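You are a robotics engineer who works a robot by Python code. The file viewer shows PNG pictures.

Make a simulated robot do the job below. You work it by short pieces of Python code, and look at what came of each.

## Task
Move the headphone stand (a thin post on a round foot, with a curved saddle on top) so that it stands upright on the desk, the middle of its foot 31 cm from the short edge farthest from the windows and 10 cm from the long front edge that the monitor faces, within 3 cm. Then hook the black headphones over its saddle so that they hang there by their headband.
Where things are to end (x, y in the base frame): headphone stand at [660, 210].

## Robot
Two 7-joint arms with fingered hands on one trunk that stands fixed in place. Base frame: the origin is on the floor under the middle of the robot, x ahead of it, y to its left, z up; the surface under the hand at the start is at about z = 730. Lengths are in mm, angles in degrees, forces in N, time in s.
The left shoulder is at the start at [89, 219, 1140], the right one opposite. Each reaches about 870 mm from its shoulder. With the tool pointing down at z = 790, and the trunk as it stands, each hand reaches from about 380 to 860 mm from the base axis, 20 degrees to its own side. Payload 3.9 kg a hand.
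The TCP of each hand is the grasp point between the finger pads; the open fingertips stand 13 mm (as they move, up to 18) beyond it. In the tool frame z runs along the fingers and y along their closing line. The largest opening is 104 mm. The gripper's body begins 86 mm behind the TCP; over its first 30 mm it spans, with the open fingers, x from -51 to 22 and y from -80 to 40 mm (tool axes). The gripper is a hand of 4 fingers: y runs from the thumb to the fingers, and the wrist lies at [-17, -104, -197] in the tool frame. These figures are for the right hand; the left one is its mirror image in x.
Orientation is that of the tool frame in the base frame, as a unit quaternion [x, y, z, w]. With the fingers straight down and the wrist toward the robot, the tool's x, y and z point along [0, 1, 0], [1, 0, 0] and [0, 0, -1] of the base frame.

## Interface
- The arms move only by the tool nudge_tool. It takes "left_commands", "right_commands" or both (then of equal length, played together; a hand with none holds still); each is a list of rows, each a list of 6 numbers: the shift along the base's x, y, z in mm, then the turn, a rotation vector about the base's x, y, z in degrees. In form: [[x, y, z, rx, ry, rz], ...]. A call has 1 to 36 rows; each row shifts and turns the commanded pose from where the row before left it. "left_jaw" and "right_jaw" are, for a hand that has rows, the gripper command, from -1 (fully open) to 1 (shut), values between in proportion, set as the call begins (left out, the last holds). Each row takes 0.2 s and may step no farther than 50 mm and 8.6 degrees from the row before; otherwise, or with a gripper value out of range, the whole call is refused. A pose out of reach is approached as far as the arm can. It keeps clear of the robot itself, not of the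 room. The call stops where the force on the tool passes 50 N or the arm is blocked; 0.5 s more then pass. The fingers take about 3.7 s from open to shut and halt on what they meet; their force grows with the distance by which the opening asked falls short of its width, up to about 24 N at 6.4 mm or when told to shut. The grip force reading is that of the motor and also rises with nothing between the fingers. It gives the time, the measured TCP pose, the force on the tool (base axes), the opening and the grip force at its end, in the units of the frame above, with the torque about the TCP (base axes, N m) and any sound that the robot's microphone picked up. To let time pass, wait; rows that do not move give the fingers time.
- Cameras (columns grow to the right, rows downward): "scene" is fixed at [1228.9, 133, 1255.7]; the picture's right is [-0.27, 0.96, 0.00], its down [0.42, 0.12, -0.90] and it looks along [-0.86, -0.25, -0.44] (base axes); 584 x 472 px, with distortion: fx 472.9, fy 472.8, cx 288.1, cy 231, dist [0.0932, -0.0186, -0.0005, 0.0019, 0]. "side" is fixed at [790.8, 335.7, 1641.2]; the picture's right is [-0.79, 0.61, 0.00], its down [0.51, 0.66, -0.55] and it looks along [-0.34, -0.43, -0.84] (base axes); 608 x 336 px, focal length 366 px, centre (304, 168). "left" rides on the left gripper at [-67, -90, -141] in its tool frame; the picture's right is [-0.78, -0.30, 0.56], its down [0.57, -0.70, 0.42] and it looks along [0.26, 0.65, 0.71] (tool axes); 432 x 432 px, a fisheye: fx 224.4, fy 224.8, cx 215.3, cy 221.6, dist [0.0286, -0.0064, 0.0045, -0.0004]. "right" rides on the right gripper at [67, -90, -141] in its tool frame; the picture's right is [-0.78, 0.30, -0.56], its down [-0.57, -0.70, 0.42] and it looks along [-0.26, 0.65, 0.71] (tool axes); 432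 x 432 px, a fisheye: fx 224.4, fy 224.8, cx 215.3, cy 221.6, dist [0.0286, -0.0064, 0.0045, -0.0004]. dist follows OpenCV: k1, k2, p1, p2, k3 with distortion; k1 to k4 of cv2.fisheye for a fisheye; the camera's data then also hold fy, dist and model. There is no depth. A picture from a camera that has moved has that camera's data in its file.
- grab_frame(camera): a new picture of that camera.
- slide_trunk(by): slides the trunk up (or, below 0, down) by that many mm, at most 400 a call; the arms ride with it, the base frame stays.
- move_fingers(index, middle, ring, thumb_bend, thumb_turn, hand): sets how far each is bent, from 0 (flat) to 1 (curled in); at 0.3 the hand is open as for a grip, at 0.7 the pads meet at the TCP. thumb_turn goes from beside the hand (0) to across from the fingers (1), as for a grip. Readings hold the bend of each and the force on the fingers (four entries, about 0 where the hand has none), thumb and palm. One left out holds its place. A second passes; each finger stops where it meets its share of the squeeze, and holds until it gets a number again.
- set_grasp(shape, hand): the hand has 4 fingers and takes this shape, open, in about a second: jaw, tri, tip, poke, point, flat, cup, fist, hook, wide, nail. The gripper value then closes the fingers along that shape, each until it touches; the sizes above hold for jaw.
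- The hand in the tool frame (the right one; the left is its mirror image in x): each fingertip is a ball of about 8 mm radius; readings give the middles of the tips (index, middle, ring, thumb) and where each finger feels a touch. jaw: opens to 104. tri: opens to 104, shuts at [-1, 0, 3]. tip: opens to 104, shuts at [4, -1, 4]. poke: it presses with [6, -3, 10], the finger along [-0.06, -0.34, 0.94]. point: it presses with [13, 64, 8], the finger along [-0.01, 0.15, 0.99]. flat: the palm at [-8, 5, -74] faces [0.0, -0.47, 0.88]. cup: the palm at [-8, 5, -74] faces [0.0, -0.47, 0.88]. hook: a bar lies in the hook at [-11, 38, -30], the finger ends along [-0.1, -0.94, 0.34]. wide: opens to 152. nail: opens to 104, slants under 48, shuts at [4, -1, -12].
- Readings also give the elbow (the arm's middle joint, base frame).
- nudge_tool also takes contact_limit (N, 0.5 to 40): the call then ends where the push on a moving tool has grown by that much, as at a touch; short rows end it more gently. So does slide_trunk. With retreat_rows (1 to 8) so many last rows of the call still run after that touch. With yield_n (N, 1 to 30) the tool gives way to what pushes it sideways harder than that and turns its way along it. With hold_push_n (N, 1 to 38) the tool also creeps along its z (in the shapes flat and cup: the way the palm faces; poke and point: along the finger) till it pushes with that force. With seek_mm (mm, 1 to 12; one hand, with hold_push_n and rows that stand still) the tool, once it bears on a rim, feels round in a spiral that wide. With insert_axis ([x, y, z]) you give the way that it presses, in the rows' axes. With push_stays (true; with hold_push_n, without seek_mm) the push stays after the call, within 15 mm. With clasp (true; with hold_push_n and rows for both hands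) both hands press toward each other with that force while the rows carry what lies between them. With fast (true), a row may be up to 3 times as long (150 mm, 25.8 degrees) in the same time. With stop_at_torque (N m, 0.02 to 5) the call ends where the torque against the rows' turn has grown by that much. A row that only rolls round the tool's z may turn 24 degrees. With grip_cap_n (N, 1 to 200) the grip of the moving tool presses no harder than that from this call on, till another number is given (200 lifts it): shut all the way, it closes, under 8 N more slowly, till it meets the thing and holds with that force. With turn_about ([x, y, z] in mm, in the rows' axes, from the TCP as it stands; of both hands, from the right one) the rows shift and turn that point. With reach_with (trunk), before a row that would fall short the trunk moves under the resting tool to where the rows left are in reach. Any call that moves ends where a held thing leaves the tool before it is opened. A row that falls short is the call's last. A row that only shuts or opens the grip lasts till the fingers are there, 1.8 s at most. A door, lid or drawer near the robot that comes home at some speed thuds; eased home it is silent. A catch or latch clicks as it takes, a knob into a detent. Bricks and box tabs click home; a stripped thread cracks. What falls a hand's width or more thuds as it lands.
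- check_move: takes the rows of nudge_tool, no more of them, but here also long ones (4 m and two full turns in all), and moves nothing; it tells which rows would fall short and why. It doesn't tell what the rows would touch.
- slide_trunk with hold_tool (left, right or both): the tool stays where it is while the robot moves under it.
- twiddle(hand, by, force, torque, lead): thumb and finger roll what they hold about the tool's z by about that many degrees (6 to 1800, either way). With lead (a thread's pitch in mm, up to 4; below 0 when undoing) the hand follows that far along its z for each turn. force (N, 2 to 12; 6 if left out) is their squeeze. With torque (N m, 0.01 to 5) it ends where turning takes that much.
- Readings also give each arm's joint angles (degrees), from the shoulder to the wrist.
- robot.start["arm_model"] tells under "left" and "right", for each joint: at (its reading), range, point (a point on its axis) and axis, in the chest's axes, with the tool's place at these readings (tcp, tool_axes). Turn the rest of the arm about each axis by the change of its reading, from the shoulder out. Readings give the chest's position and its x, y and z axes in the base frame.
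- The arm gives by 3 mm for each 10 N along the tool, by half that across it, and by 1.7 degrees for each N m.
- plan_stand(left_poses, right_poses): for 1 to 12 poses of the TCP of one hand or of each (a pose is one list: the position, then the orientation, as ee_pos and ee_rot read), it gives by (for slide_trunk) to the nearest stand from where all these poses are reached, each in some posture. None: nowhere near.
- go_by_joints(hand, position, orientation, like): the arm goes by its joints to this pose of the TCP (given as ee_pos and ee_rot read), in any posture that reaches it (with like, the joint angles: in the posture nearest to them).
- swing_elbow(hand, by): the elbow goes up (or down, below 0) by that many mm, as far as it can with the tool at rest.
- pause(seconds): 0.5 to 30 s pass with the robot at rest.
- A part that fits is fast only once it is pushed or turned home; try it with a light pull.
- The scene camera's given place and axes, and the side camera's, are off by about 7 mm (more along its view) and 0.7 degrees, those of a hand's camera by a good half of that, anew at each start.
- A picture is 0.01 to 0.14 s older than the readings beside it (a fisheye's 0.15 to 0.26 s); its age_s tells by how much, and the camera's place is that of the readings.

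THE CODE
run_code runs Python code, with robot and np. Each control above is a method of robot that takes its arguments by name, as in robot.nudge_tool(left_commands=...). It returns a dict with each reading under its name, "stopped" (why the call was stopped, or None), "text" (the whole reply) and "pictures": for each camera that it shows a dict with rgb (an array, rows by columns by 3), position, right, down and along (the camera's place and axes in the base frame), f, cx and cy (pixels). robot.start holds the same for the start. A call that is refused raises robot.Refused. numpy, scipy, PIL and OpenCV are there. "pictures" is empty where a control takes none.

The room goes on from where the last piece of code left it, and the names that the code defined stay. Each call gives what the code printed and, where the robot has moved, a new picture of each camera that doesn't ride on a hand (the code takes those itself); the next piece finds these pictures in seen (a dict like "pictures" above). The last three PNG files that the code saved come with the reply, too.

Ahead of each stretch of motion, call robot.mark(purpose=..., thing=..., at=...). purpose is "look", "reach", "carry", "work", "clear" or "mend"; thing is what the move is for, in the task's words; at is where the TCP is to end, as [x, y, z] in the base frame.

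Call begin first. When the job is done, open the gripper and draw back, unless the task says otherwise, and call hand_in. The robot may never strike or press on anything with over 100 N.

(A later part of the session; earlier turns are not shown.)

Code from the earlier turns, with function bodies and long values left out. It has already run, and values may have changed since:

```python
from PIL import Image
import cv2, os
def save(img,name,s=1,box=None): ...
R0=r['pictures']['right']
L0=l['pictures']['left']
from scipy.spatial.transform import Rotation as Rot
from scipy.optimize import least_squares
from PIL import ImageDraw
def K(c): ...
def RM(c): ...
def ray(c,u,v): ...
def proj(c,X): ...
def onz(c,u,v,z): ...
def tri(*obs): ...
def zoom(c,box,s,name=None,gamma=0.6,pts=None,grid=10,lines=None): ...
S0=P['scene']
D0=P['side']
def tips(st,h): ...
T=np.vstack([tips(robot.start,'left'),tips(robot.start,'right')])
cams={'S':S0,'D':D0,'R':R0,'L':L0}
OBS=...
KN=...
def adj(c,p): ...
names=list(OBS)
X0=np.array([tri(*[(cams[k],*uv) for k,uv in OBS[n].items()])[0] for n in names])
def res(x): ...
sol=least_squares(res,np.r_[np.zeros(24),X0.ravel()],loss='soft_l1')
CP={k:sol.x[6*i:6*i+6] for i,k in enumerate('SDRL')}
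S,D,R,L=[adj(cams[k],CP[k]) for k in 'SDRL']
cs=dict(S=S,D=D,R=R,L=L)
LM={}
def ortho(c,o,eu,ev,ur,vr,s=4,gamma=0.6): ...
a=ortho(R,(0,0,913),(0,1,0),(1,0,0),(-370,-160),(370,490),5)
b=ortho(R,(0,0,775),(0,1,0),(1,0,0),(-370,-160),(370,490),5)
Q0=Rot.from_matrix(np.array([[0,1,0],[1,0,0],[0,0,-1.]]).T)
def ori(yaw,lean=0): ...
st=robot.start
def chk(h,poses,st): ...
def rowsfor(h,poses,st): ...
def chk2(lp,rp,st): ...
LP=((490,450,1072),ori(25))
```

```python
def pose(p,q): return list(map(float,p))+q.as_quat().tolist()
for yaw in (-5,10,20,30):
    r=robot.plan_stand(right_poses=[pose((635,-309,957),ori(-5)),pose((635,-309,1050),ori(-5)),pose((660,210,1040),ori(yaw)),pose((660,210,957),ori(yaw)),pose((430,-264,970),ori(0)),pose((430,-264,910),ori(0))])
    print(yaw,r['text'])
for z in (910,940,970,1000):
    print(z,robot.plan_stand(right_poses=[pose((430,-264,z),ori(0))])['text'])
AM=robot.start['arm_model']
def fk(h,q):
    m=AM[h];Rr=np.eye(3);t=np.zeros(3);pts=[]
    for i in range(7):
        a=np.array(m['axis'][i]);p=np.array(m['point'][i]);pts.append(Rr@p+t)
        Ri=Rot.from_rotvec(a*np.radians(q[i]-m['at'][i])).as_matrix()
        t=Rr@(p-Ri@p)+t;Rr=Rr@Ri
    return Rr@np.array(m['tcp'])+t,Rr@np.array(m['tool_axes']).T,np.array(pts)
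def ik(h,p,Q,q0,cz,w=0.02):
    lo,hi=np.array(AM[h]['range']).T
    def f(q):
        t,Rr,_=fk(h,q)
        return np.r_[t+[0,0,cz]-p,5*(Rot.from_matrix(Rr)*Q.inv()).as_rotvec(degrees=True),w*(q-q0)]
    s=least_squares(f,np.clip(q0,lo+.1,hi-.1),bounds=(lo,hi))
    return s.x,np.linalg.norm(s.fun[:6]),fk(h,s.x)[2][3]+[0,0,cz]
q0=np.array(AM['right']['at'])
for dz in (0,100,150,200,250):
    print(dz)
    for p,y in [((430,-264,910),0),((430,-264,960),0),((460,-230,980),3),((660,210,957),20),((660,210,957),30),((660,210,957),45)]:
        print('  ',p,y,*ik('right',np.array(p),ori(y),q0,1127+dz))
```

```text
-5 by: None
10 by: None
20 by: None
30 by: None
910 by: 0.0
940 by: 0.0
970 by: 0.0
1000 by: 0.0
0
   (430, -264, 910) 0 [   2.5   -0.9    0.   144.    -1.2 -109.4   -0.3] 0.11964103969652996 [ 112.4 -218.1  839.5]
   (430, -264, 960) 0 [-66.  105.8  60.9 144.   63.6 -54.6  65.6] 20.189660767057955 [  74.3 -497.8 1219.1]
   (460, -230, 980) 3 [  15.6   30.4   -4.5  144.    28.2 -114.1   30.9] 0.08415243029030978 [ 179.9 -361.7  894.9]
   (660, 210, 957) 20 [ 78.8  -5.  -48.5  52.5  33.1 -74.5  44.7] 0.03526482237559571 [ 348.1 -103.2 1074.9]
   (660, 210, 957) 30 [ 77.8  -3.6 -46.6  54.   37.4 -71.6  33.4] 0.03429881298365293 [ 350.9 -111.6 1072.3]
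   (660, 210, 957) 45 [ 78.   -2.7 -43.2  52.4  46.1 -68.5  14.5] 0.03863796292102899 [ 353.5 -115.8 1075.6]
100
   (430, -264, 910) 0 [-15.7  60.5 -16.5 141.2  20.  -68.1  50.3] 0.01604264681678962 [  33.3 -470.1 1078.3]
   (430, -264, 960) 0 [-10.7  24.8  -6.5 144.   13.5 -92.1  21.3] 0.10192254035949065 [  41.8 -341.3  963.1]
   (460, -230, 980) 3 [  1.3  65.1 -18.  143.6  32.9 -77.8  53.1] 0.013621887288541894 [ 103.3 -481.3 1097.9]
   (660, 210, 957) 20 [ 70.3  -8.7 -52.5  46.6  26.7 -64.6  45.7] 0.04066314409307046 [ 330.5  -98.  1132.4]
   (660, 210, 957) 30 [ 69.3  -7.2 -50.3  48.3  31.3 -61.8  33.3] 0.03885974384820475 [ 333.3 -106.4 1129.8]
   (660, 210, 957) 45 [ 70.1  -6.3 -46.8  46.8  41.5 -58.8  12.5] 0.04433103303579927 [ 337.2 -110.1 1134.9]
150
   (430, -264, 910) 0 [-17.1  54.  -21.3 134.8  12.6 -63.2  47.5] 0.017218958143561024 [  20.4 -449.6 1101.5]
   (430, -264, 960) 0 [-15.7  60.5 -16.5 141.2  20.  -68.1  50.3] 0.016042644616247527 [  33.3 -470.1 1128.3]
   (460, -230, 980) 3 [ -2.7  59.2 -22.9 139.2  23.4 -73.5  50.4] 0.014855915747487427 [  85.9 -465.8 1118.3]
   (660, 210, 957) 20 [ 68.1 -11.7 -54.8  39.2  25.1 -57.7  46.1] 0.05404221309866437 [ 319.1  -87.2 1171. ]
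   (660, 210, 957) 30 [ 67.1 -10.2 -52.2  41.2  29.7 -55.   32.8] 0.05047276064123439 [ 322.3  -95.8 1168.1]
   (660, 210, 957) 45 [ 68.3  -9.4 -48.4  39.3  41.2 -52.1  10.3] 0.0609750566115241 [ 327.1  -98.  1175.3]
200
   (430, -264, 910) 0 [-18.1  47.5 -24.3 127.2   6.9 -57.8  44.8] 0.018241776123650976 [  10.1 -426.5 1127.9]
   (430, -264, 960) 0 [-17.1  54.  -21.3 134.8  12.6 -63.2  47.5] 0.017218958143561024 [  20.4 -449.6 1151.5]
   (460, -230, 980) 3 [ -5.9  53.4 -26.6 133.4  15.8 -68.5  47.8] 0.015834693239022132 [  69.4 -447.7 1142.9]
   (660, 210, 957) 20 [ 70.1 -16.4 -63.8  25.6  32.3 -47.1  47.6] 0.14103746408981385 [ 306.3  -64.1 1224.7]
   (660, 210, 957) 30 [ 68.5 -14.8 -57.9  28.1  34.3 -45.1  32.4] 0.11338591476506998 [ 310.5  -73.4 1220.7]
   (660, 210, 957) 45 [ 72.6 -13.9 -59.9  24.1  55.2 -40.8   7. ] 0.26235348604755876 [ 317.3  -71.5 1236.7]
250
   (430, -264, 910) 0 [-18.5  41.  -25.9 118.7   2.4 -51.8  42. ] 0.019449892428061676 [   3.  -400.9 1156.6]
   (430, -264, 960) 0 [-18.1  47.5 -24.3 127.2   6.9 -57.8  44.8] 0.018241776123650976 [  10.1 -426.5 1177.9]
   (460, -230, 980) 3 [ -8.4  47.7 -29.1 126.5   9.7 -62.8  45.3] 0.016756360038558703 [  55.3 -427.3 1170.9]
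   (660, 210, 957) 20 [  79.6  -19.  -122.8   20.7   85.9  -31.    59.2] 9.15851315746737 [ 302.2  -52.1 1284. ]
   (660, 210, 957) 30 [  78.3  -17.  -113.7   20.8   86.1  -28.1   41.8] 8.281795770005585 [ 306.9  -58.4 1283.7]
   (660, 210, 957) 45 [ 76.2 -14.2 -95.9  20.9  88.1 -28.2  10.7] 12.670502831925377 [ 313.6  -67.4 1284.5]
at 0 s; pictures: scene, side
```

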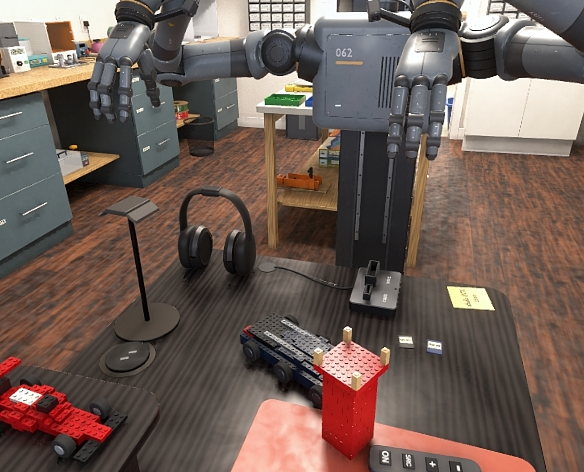

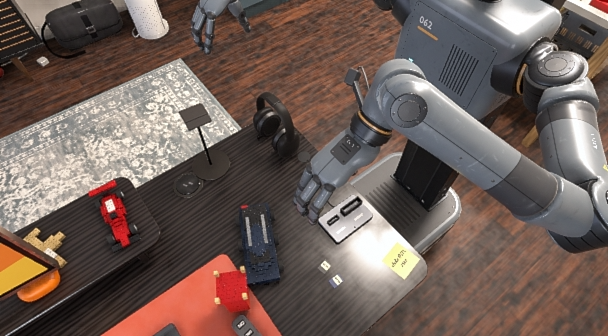

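```python
from scipy.interpolate import PchipInterpolator
from scipy.ndimage import gaussian_filter1d
def path(h,wps,st,n=None,v=35,smooth=0):
    p0=np.array(st[h+'_ee_pos'],float);q0=Rot.from_quat(st[h+'_ee_rot'])
    W=np.array([np.r_[p0,0,0,0]]+[np.r_[p,(q*q0.inv()).as_rotvec(degrees=True)] for p,q in wps])
    dW=np.diff(W,axis=0);s=np.r_[0,np.cumsum(np.maximum(np.linalg.norm(dW[:,:3],axis=1),6*np.linalg.norm(dW[:,3:],axis=1))+1e-6)]
    f=PchipInterpolator(s,W)
    if n is None: n=int(np.clip(np.ceil(s[-1]/v)+3,3,36))
    k=min(4,(n+1)//2);w=np.minimum(1,np.minimum(np.arange(1,n+1)-.3,np.arange(n,0,-1)-.3)/k)
    X=f(np.r_[0,np.cumsum(w)]/w.sum()*s[-1])
    Rs=Rot.from_rotvec(X[:,3:],degrees=True)
    return [list(map(float,np.r_[X[i+1,:3]-X[i,:3],(Rs[i+1]*Rs[i].inv()).as_rotvec(degrees=True)])) for i in range(n)]
def show(r,h='right'):
    print('t',r['time'],'stopped',r['stopped'],'chest',r['chest position'])
    for k in ('ee_pos','ee_rot','ft_force','wrist_torque','grip_width','gripper_force','bend','finger forces','fingertips','joint angles','elbow'): print(' ',k,np.array(r[h+'_'+k]).tolist())
    for k in r:
        if 'sound' in k or 'touch' in k: print(k,r[k])
def grab(n): return adj(robot.grab_frame(camera=n)['pictures'][n],CP[dict(scene='S',side='D',right='R',left='L')[n]])
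robot.mark(purpose='reach',thing='headphone stand',at=[635,-308.5,958])
st=robot.set_grasp(shape='tri',hand='right')
lr=path('left',[LP],st,n=14);rr=path('right',[((590,-322,1045),ori(-4)),((635,-308.5,995),ori(-5.5))],st,n=14)
st=robot.nudge_tool(left_commands=lr,right_commands=rr,right_jaw=-0.7)
show(st);show(st,'left')
R1=grab('right');S1=grab('scene');D1=grab('side')
def standlines(c,yaw,top=961):
    M=Rot.from_euler('z',yaw,degrees=True);o=np.array([c[0],c[1],top])
    prof=[(-36,-13),(-18,0),(18,0),(36,-13)]
    Ls=[[(x,y,z) for y,z in prof] for x in(-30,30)]+[[(-30,y,z),(30,y,z)] for y,z in prof]+[[(0,0,0),(0,0,-223)]]
    Ls.append([(55*np.cos(a),55*np.sin(a),-224) for a in np.linspace(0,2*np.pi,40)])
    return [M.apply(np.array(l,float))+o for l in Ls]
SL=standlines((636,-308.5),-5.5)
zoom(R1,(60,150,320,410),4.5,'a.png',lines=SL,pts=tips(st,'right'),grid=20)
a=zoom(S1,(40,80,220,350),4,lines=SL,pts=tips(st,'right'),grid=20);b=zoom(D1,(140,20,260,200),6,lines=SL,pts=tips(st,'right'),grid=20)
Image.fromarray(np.hstack([a,b])).save('b.png')
```

```text
t 4.1 stopped None chest [0.2, -0.2, 1127.1]
  ee_pos [636.0, -306.2, 996.0]
  ee_rot [0.741, 0.672, 0.0, 0.002]
  ft_force [1.0, -0.6, 0.4]
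  wrist_torque [0.01, 0.02, -0.02]
  grip_width 89.8
  gripper_force 0.0
  bend [0.36, 0.36, 0.95, 0.36, 0.98]
  finger forces [0.0, 0.1, 0.0, 0.1, 0.0, 0.0]
  fingertips [[12.4, 51.9, 4.1], [-10.9, 52.1, 4.1], [-30.3, -7.0, -54.0], [-0.3, -52.7, 3.3]]
  joint angles [43.6, 70.3, -30.8, 108.8, 56.6, -78.2, 46.9]
  elbow [233.0, -468.4, 1086.5]
t 4.1 stopped None chest [0.2, -0.2, 1127.1]
  ee_pos [489.6, 450.3, 1072.5]
  ee_rot [0.54, 0.842, -0.001, 0.001]
  ft_force [-0.5, 0.4, 0.1]
  wrist_torque [0.01, 0.0, 0.0]
  grip_width 103.3
  gripper_force 0.0
  bend [0.3, 0.3, 0.3, 0.3, 0.98]
  finger forces [0.0, 0.0, 0.0, 0.0, 0.1, 0.1]
  fingertips [[-12.3, 58.8, 2.9], [10.5, 60.3, 4.2], [34.9, 60.5, 0.2], [-0.4, -59.8, -0.1]]
  joint angles [36.3, 128.9, -37.3, 105.4, -74.2, 53.2, -148.0]
  elbow [50.5, 459.4, 1296.6]
at 4 s; pictures: scene, side, a.png, b.png
```

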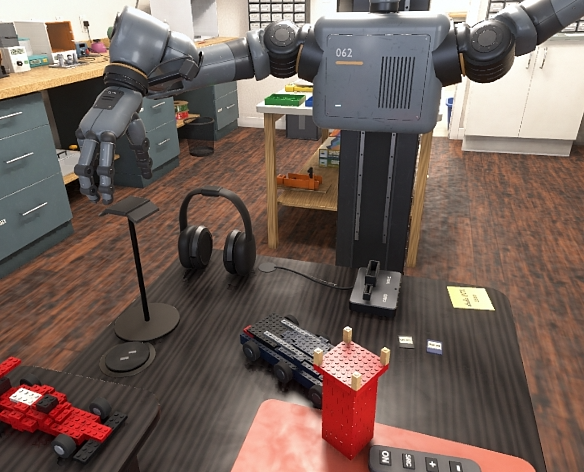

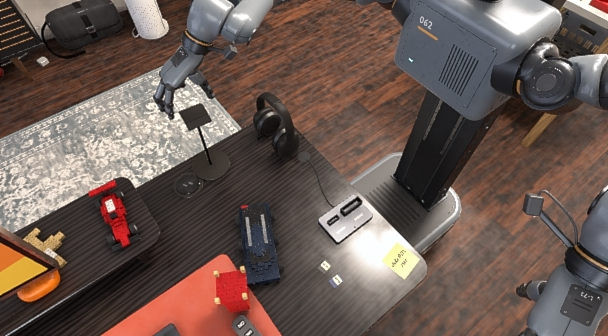

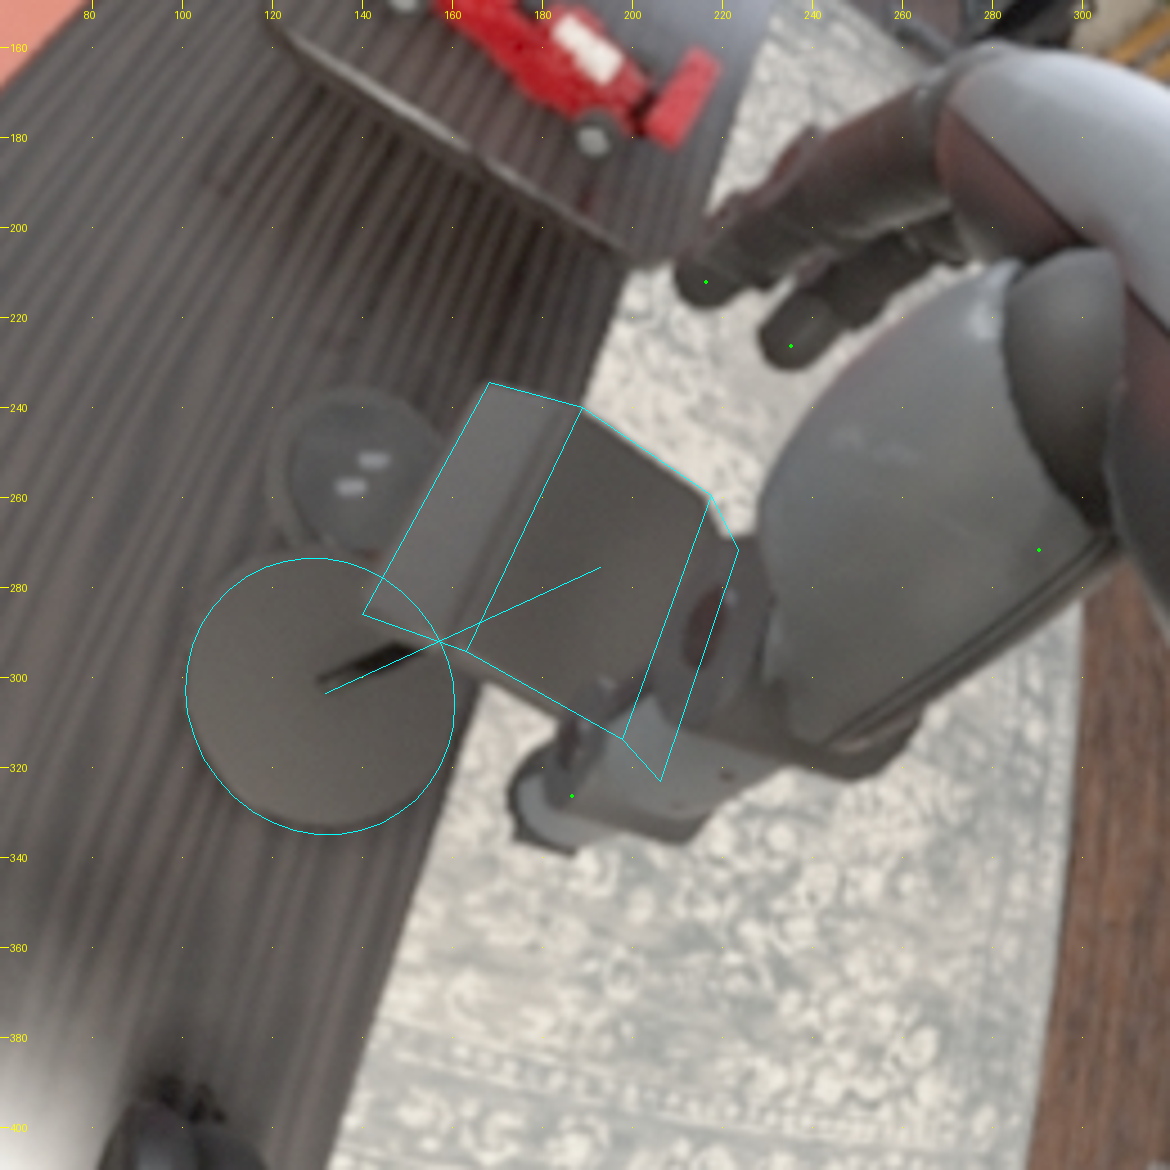

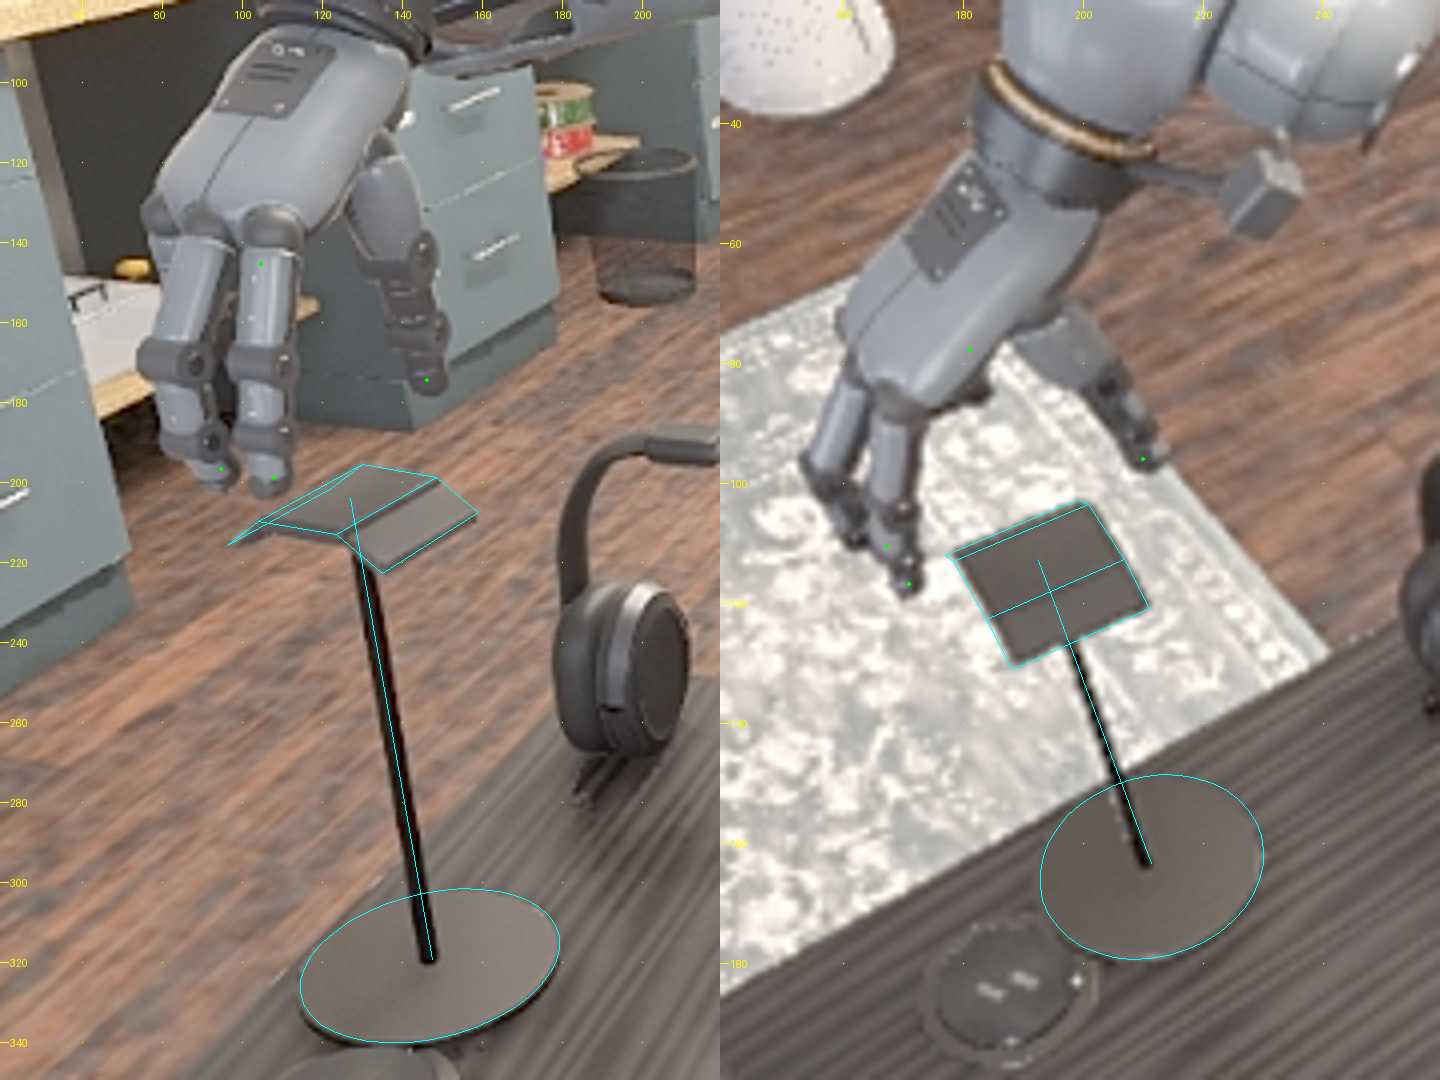

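```python
st=robot.nudge_tool(right_commands=path('right',[((635.8,-308.3,957.5),ori(-5.5))],st,n=4))
show(st)
st=robot.nudge_tool(right_commands=[[0]*6],right_jaw=1)
show(st);print(st['text'])
R1=grab('right');S1=grab('scene');D1=grab('side')
zoom(R1,(60,150,320,410),4,'a.png',lines=SL,pts=tips(st,'right'),grid=20)
a=zoom(S1,(40,100,220,370),4,lines=SL,pts=tips(st,'right'),grid=20);b=zoom(D1,(140,20,260,200),6,lines=SL,pts=tips(st,'right'),grid=20)
Image.fromarray(np.hstack([a,b])).save('b.png')
```

```text
t 5.3 stopped None chest [0.2, -0.4, 1127.1]
  ee_pos [634.6, -309.5, 955.3]
  ee_rot [0.741, 0.672, 0.001, -0.003]
  ft_force [0.1, -0.1, -0.1]
  wrist_torque [0.02, -0.01, 0.02]
  grip_width 89.8
  gripper_force 0.1
  bend [0.36, 0.36, 0.95, 0.36, 0.98]
  finger forces [0.0, 0.1, 0.0, 0.1, 0.0, 0.0]
  fingertips [[12.4, 51.9, 4.1], [-10.9, 52.1, 4.1], [-30.3, -7.0, -54.0], [-0.3, -52.7, 3.3]]
  joint angles [39.3, 69.5, -32.0, 108.8, 53.5, -74.1, 47.7]
  elbow [224.0, -468.9, 1070.8]
t 8.2 stopped None chest [0.7, -0.9, 1127.1]
  ee_pos [633.9, -310.6, 955.5]
  ee_rot [0.741, 0.672, 0.002, -0.003]
  ft_force [0.7, 0.2, 0.2]
  wrist_torque [0.0, -0.01, 0.0]
  grip_width 41.1
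  gripper_force 24.0
  bend [0.54, 0.58, 1.0, 0.53, 1.0]
  finger forces [16.6, 9.0, 0.1, 0.0, 25.7, 0.0]
  fingertips [[8.8, 29.7, 2.8], [-10.6, 23.9, 2.9], [-29.9, -6.3, -62.8], [-0.5, -28.8, 2.4]]
  joint angles [39.3, 69.6, -31.8, 108.9, 53.5, -74.1, 47.7]
  elbow [222.1, -469.7, 1072.9]
right_touch [[10.6, 31.5, -9.4], [-10.7, 32.6, -9.8], None, [0.2, -28.6, -14.9]]
time: 8.2
left_ee_pos: [489.7, 448.3, 1072.5]
left_ee_rot: [0.54, 0.842, -0.001, 0.001]
left_ft_force: [0.2, 1.0, -0.1]
left_mean force: [0.0, -0.12, -0.01]
left_wrist_torque: [0.01, 0.02, 0.01]
left_grip_width: 103.3
left_gripper_force: 0.0
left_shape: jaw
left_bend: [0.3, 0.3, 0.3, 0.3, 0.98]
left_finger forces: [0.0, 0.1, 0.1, 0.1, 0.0, 0.0]
left_fingertips: [[-12.3, 58.8, 2.9], [10.5, 60.3, 4.2], [34.9, 60.5, 0.2], [-0.4, -59.8, -0.1]]
left_joint angles: [36.2, 128.9, -37.2, 105.4, -74.3, 53.2, -147.9]
left_elbow: [50.5, 459.4, 1296.6]
right_ee_pos: [633.9, -310.6, 955.5]
right_ee_rot: [0.741, 0.672, 0.002, -0.003]
right_ft_force: [0.7, 0.2, 0.2]
right_mean force: [0.06, -0.13, -0.02]
right_wrist_torque: [0.0, -0.01, 0.0]
right_grip_width: 41.1
right_gripper_force: 24.0
right_shape: tri
right_bend: [0.54, 0.58, 1.0, 0.53, 1.0]
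right_finger forces: [16.6, 9.0, 0.1, 0.0, 25.7, 0.0]
right_fingertips: [[8.8, 29.7, 2.8], [-10.6, 23.9, 2.9], [-29.9, -6.3, -62.8], [-0.5, -28.8, 2.4]]
right_touch: [[10.6, 31.5, -9.4], [-10.7, 32.6, -9.8], -, [0.2, -28.6, -14.9]]
right_joint angles: [39.3, 69.6, -31.8, 108.9, 53.5, -74.1, 47.7]
right_elbow: [222.1, -469.7, 1072.9]
right joints allow a turn about the tool's z of: [150.0, -130.0]
trunk travel left (down, up): [-580.0, 360.0]
chest position: [0.7, -0.9, 1127.1]
chest axes: [[1.0, 0.0, -0.0007], [0.0, 1.0, 0.0004], [0.0007, -0.0004, 1.0]]
at 8 s; pictures: scene, side, a.png, b.png
```

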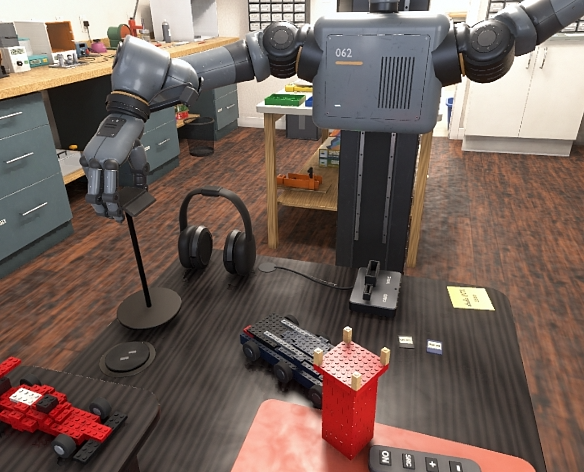

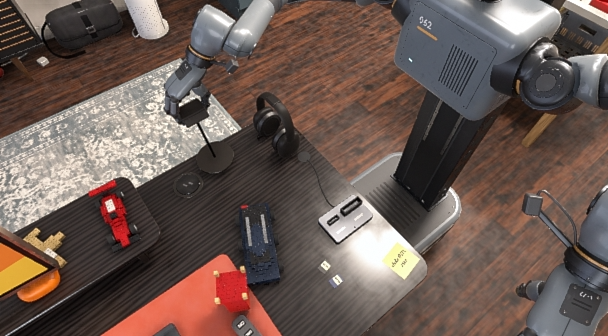

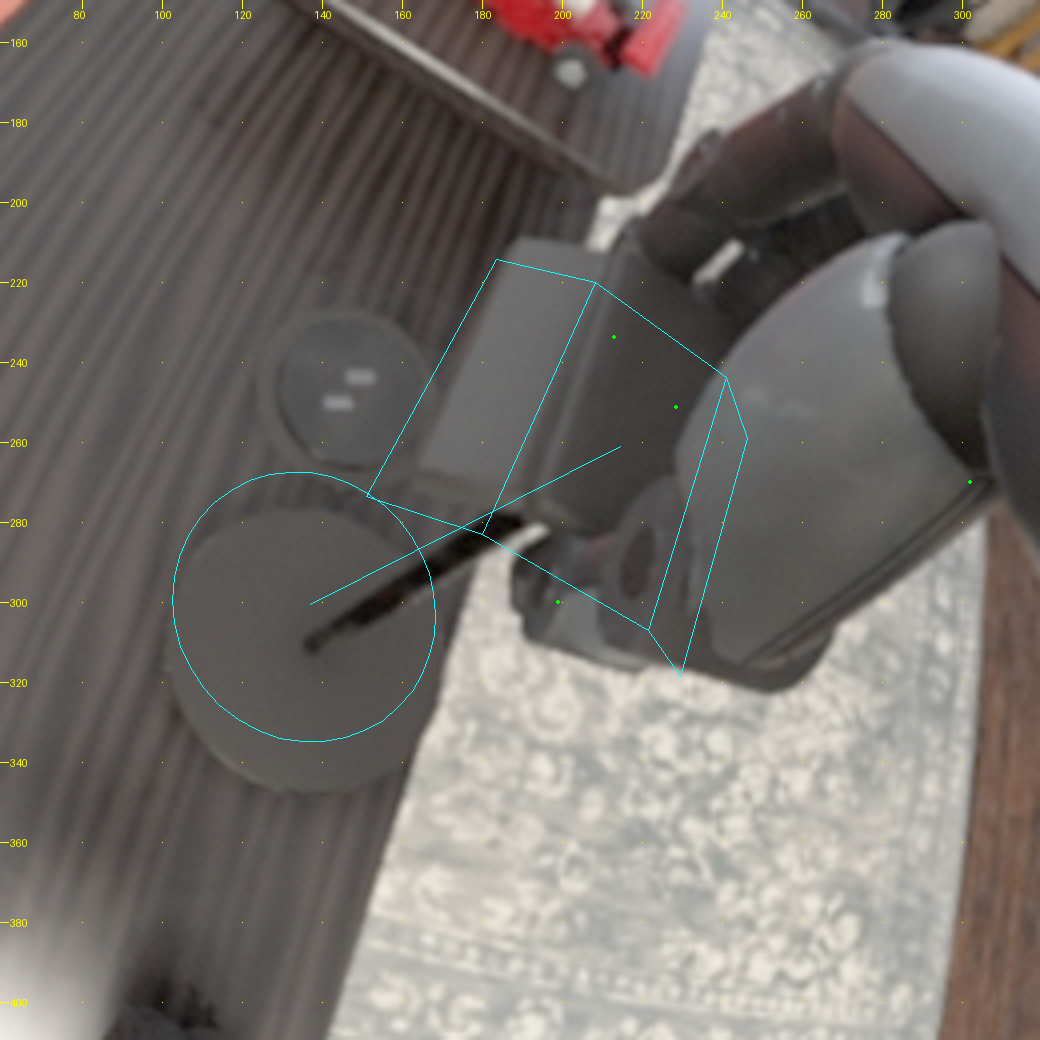

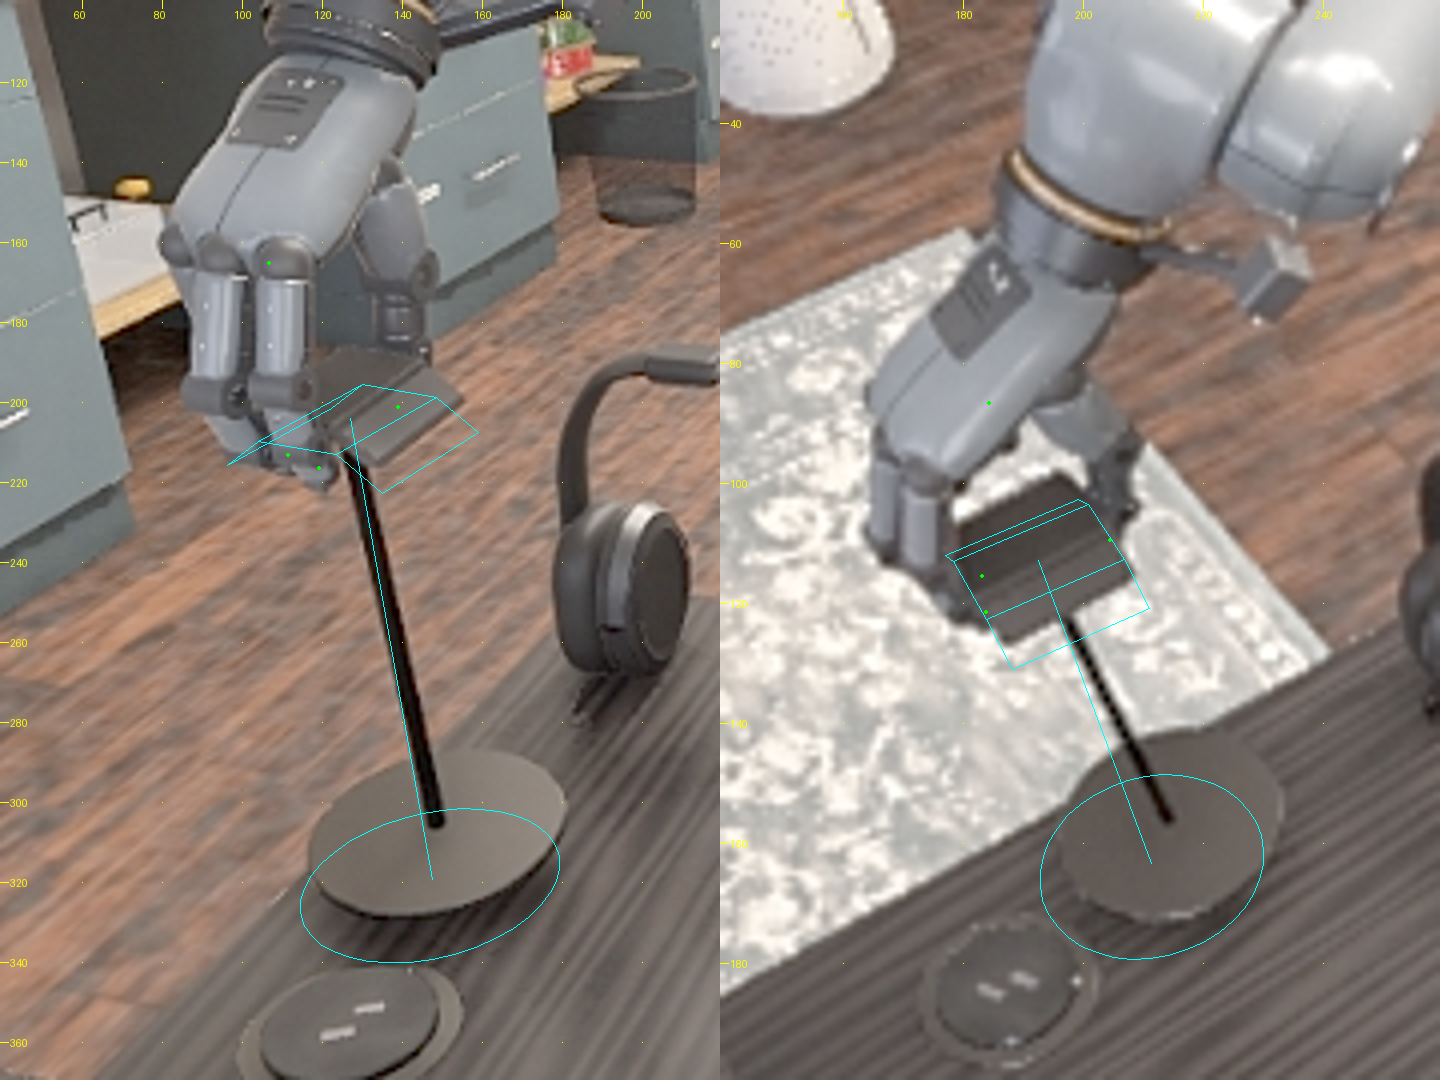

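```python
print('foot',tri((S1,148.5,305.5),(D1,214.3,156),(R1,137.3,311)))
robot.mark(purpose='carry',thing='headphone stand',at=[660,210,945])
st=robot.slide_trunk(by=85)
show(st)
R1=grab('right');S1=grab('scene');D1=grab('side')
zoom(R1,(90,190,270,360),6,'a.png')
zoom(S1,(70,130,190,300),7,'b.png');zoom(D1,(150,70,240,170),10,'c.png')
```

```text
foot (array([ 618.6, -313.3,  754.9]), [[0.7, -0.0], [0.3, 0.2], [1.4, -0.3]])
t 9.8 stopped None chest [1.3, -0.5, 1211.2]
  ee_pos [634.9, -310.9, 1041.5]
  ee_rot [0.74, 0.673, 0.002, -0.003]
  ft_force [-0.7, -0.8, -5.9]
  wrist_torque [0.03, -0.09, 0.01]
  grip_width 40.8
  gripper_force 23.8
  bend [0.54, 0.58, 1.0, 0.53, 1.0]
  finger forces [16.7, 9.2, 0.0, 0.0, 26.0, 0.0]
  fingertips [[8.8, 29.7, 2.8], [-10.6, 23.9, 2.9], [-30.6, -5.7, -63.8], [0.5, -26.9, 2.5]]
  joint angles [39.9, 70.3, -32.6, 109.0, 54.1, -73.8, 48.0]
  elbow [221.9, -472.6, 1160.9]
right_touch [[11.5, 32.0, -11.2], [-11.4, 32.4, -10.3], None, [0.0, -28.9, -15.5]]
at 10 s; pictures: scene, side, a.png, b.png, c.png
```

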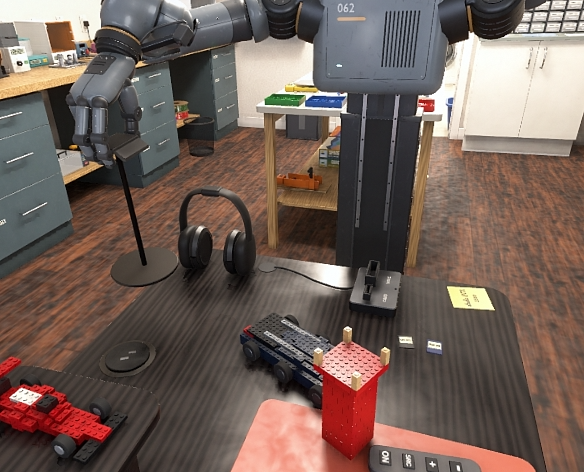

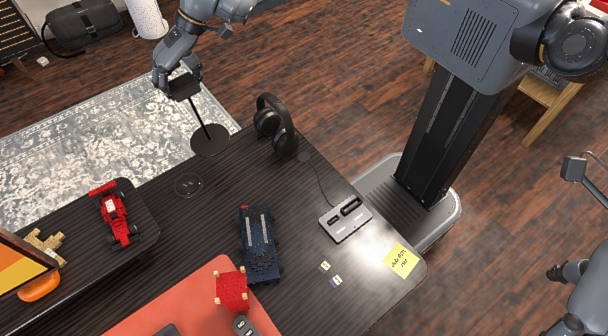

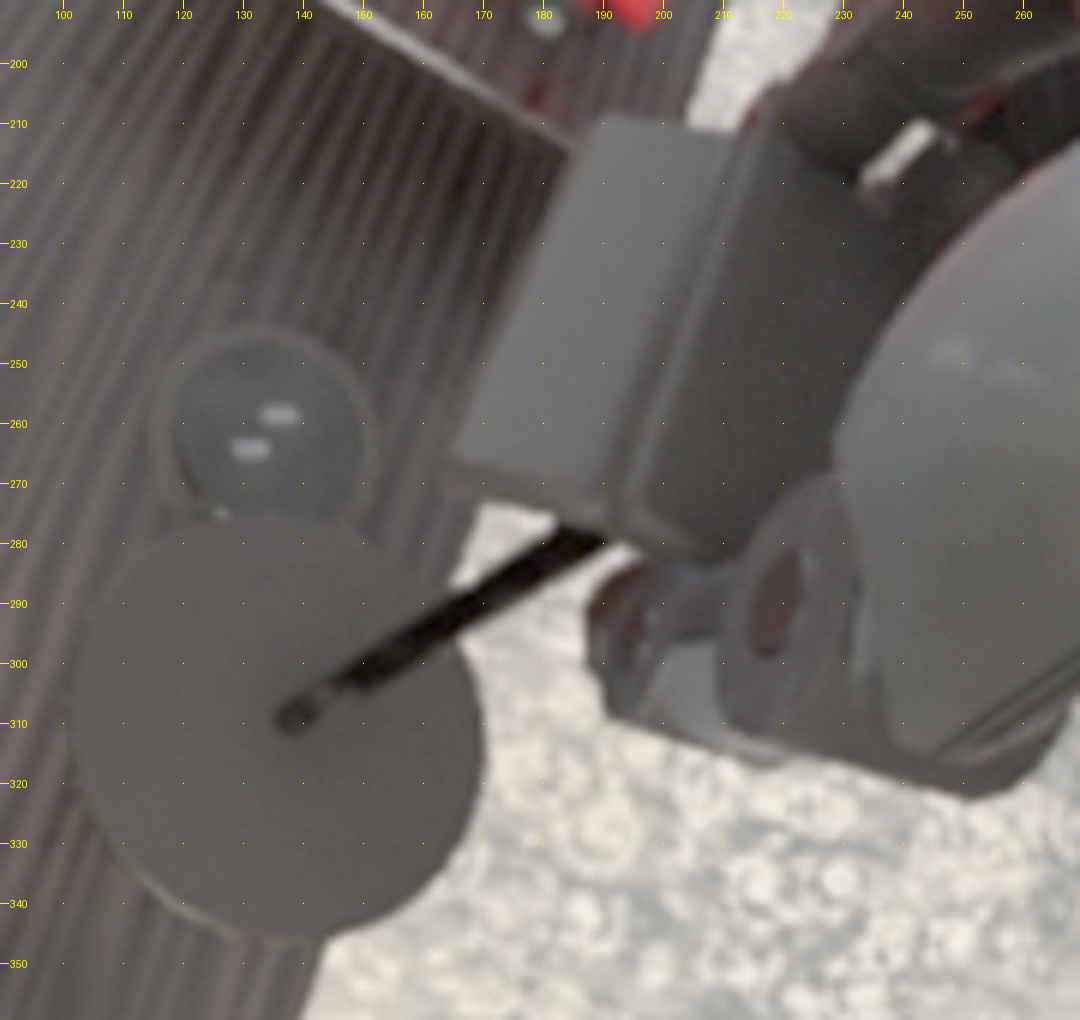

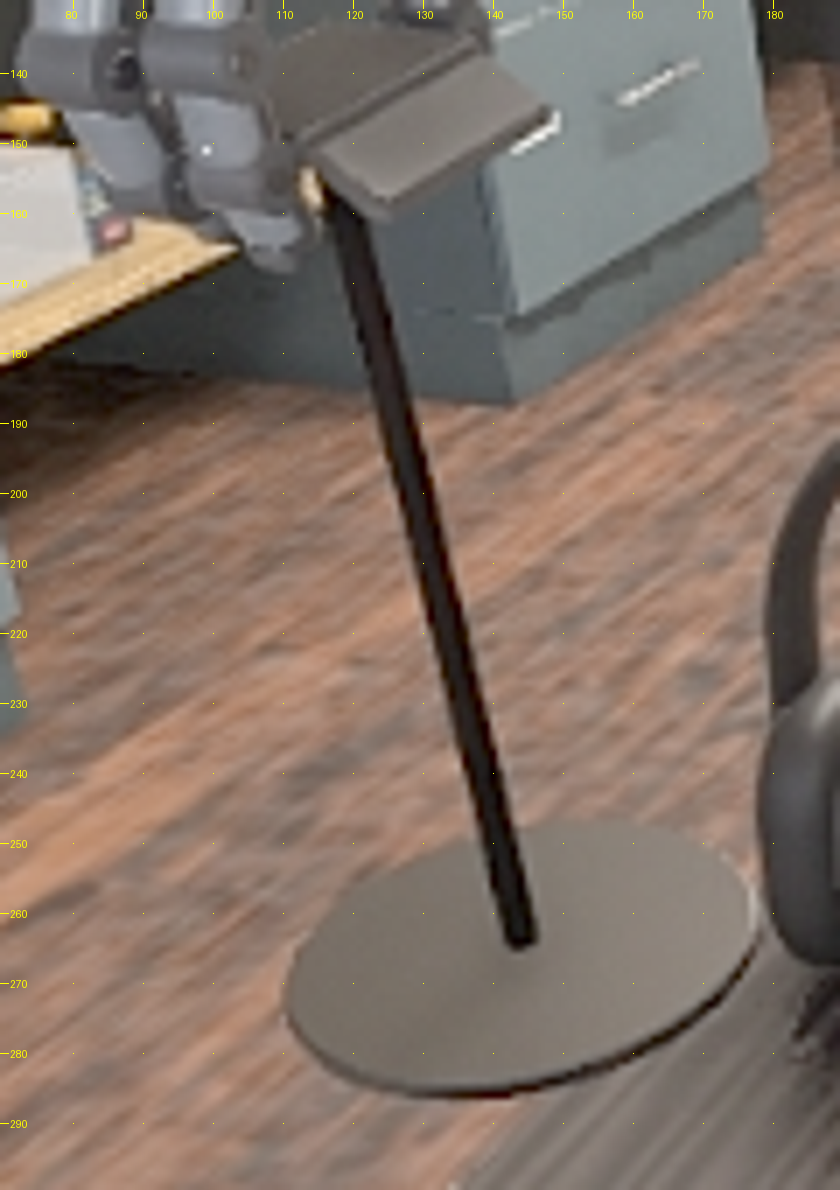

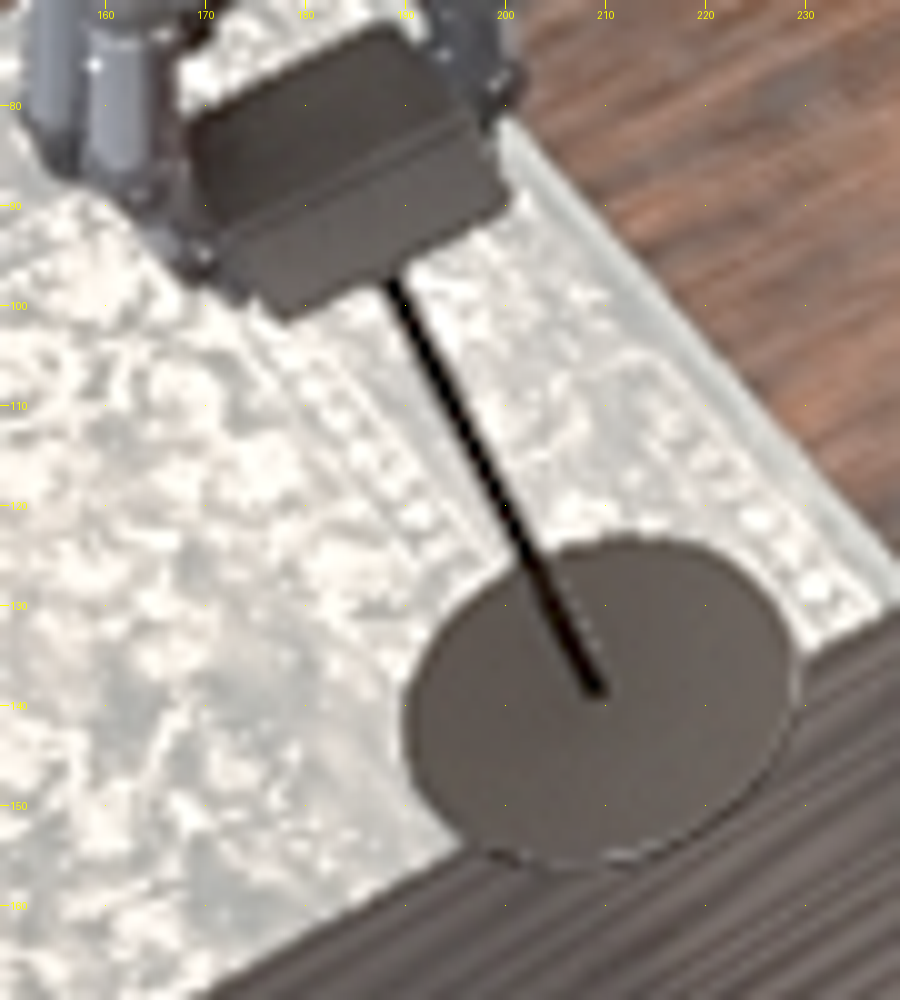

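```python
F=[tri((S1,143.9,264.3),(D1,209,138.7),(R1,138,309.3)),
 tri((S1,112,149),(D1,170.7,92.5),(R1,215.5,210)),
 tri((S1,137.5,135),(D1,195.5,81.3),(R1,194.5,273)),
 tri((S1,124.5,158.5),(D1,177.7,102),(R1,190,208.5)),
 tri((S1,148,144.5),(D1,201,90),(R1,164.5,265.5))]
for f in F: print(f)
A=np.array([[638.7,-308.5,739.2],[665.7,-293.5,962.3],[607.3,-288.4,959.6],[667.4,-276,949.9],[609,-271.2,947.5]]);B=np.array([f[0] for f in F])
Rd,e=Rot.align_vectors(B-B.mean(0),A-A.mean(0));print(Rd.as_rotvec(degrees=True),e)
Qh=Rot.from_quat(st['right_ee_rot']);ph=np.array(st['right_ee_pos'])
Rt=Rot.from_euler('z',20,degrees=True)*Rd.inv()
Qg=Rt*Qh;pg=np.array([660,210,739])+Rt.apply(ph-B[0]);print(pg,Qg.as_matrix().round(3).tolist())
wps=[((615,-60,1035),Rot.from_rotvec(Rt.as_rotvec()*.5)*Qh),((pg[0]-15,pg[1]-45,1005),Qg),(pg+[0,0,18],Qg)]
rr=path('right',wps,st,v=30)
print(len(rr),robot.check_move(right_commands=rr+[[0,0,-22,0,0,0]])['text'])
print(ph+np.cumsum(np.array(rr)[:,:3],0))
```

```text
(array([ 618.5, -310.6,  841.3]), [[-0.4, -0.1], [-0.1, 0.1], [-0.5, 0.2]])
(array([ 668.8, -292.1, 1061.6]), [[-0.5, -0.8], [0.6, 0.9], [1.3, 0.2]])
(array([ 610.2, -287.7, 1065.8]), [[-0.4, -0.3], [0.1, 0.2], [-0.3, 0.1]])
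(array([ 667. , -275.1, 1047.8]), [[0.2, -0.1], [-0.3, -0.0], [-0.3, 0.4]])
(array([ 610.6, -271.4, 1052.6]), [[0.1, -0.2], [-0.5, 0.0], [-1.2, 1.1]])
[-0.7  6.1  1.2] 2.5335421748153957
[656.3 205.7 939.8] [[-0.233, 0.968, 0.093], [0.972, 0.229, 0.052], [0.03, 0.102, -0.994]]
22 every row is in reach
right fingertips at the last pose, as now bent (base frame): [[684.0, 223.0, 936.0], [682.0, 202.0, 935.0], [652.0, 173.0, 998.0], [630.0, 201.0, 931.0]]
[[ 634.  -305.7 1041.5]
 [ 631.8 -293.1 1041.5]
 [ 628.7 -273.2 1041.3]
 [ 625.1 -245.9 1041. ]
 [ 621.9 -216.4 1040.4]
 [ 619.3 -187.  1039.7]
 [ 617.5 -157.6 1038.8]
 [ 616.1 -128.2 1037.8]
 [ 615.4  -99.  1036.7]
 [ 615.   -69.7 1035.4]
 [ 615.3  -40.2 1034. ]
 [ 616.9   -9.6 1032.1]
 [ 619.5   21.5 1029.6]
 [ 623.1   52.4 1026.4]
 [ 627.3   82.6 1022.4]
 [ 631.9  111.4 1017.5]
 [ 636.8  138.1 1011.5]
 [ 641.7  162.2 1004.4]
 [ 647.2  181.8  989.4]
 [ 651.9  194.8  973.1]
 [ 655.   202.6  962.2]
 [ 656.3  205.7  957.8]]
at 10 s; pictures: scene, side
```

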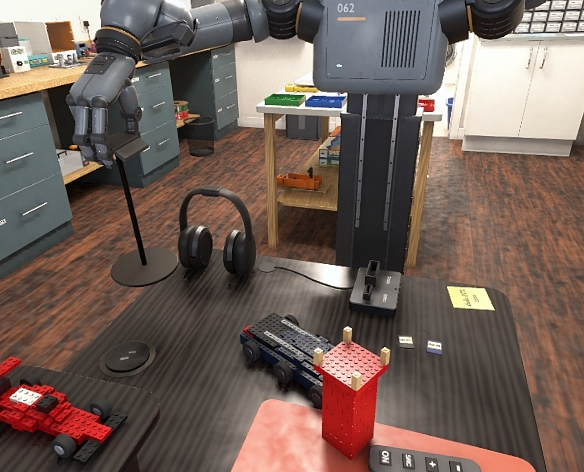

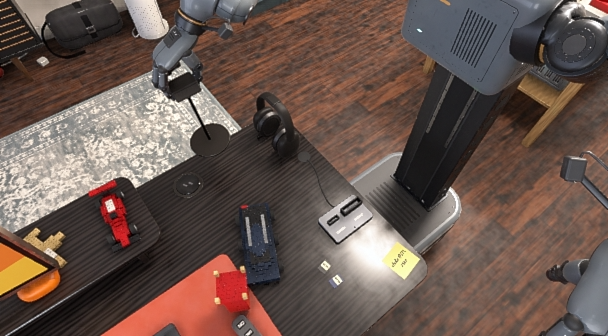

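```python
robot.mark(purpose='carry',thing='headphone stand',at=pg.round().tolist())
st=robot.nudge_tool(right_commands=rr)
show(st)
R1=grab('right');S1=grab('scene');D1=grab('side');L1=grab('left')
SL=standlines((660,210),14.5,961+18)
zoom(R1,(60,170,290,400),4,'a.png',lines=SL,grid=20)
zoom(S1,(380,170,560,420),5,'b.png',lines=SL);zoom(L1,(200,100,432,400),4,'c.png',lines=SL,grid=20)
```

```text
t 15.3 stopped None chest [1.7, -0.1, 1211.7]
  ee_pos [656.9, 206.4, 956.5]
  ee_rot [0.621, 0.782, 0.049, 0.02]
  ft_force [0.1, -0.3, -5.5]
  wrist_torque [0.01, 0.03, -0.01]
  grip_width 41.2
  gripper_force 23.7
  bend [0.54, 0.58, 1.0, 0.53, 1.0]
  finger forces [17.3, 8.8, 0.0, 0.0, 26.2, 0.0]
  fingertips [[8.8, 29.7, 2.8], [-10.6, 23.9, 2.9], [-30.6, -5.7, -63.8], [0.5, -26.9, 2.5]]
  joint angles [73.5, 1.8, -68.5, 60.6, 30.6, -65.1, 67.2]
  elbow [353.6, -137.3, 1130.9]
right_touch [[10.0, 32.5, -8.5], [-11.0, 33.2, -10.3], None, [-0.2, -29.1, -14.9]]
at 15 s; pictures: scene, side, a.png, b.png, c.png
```

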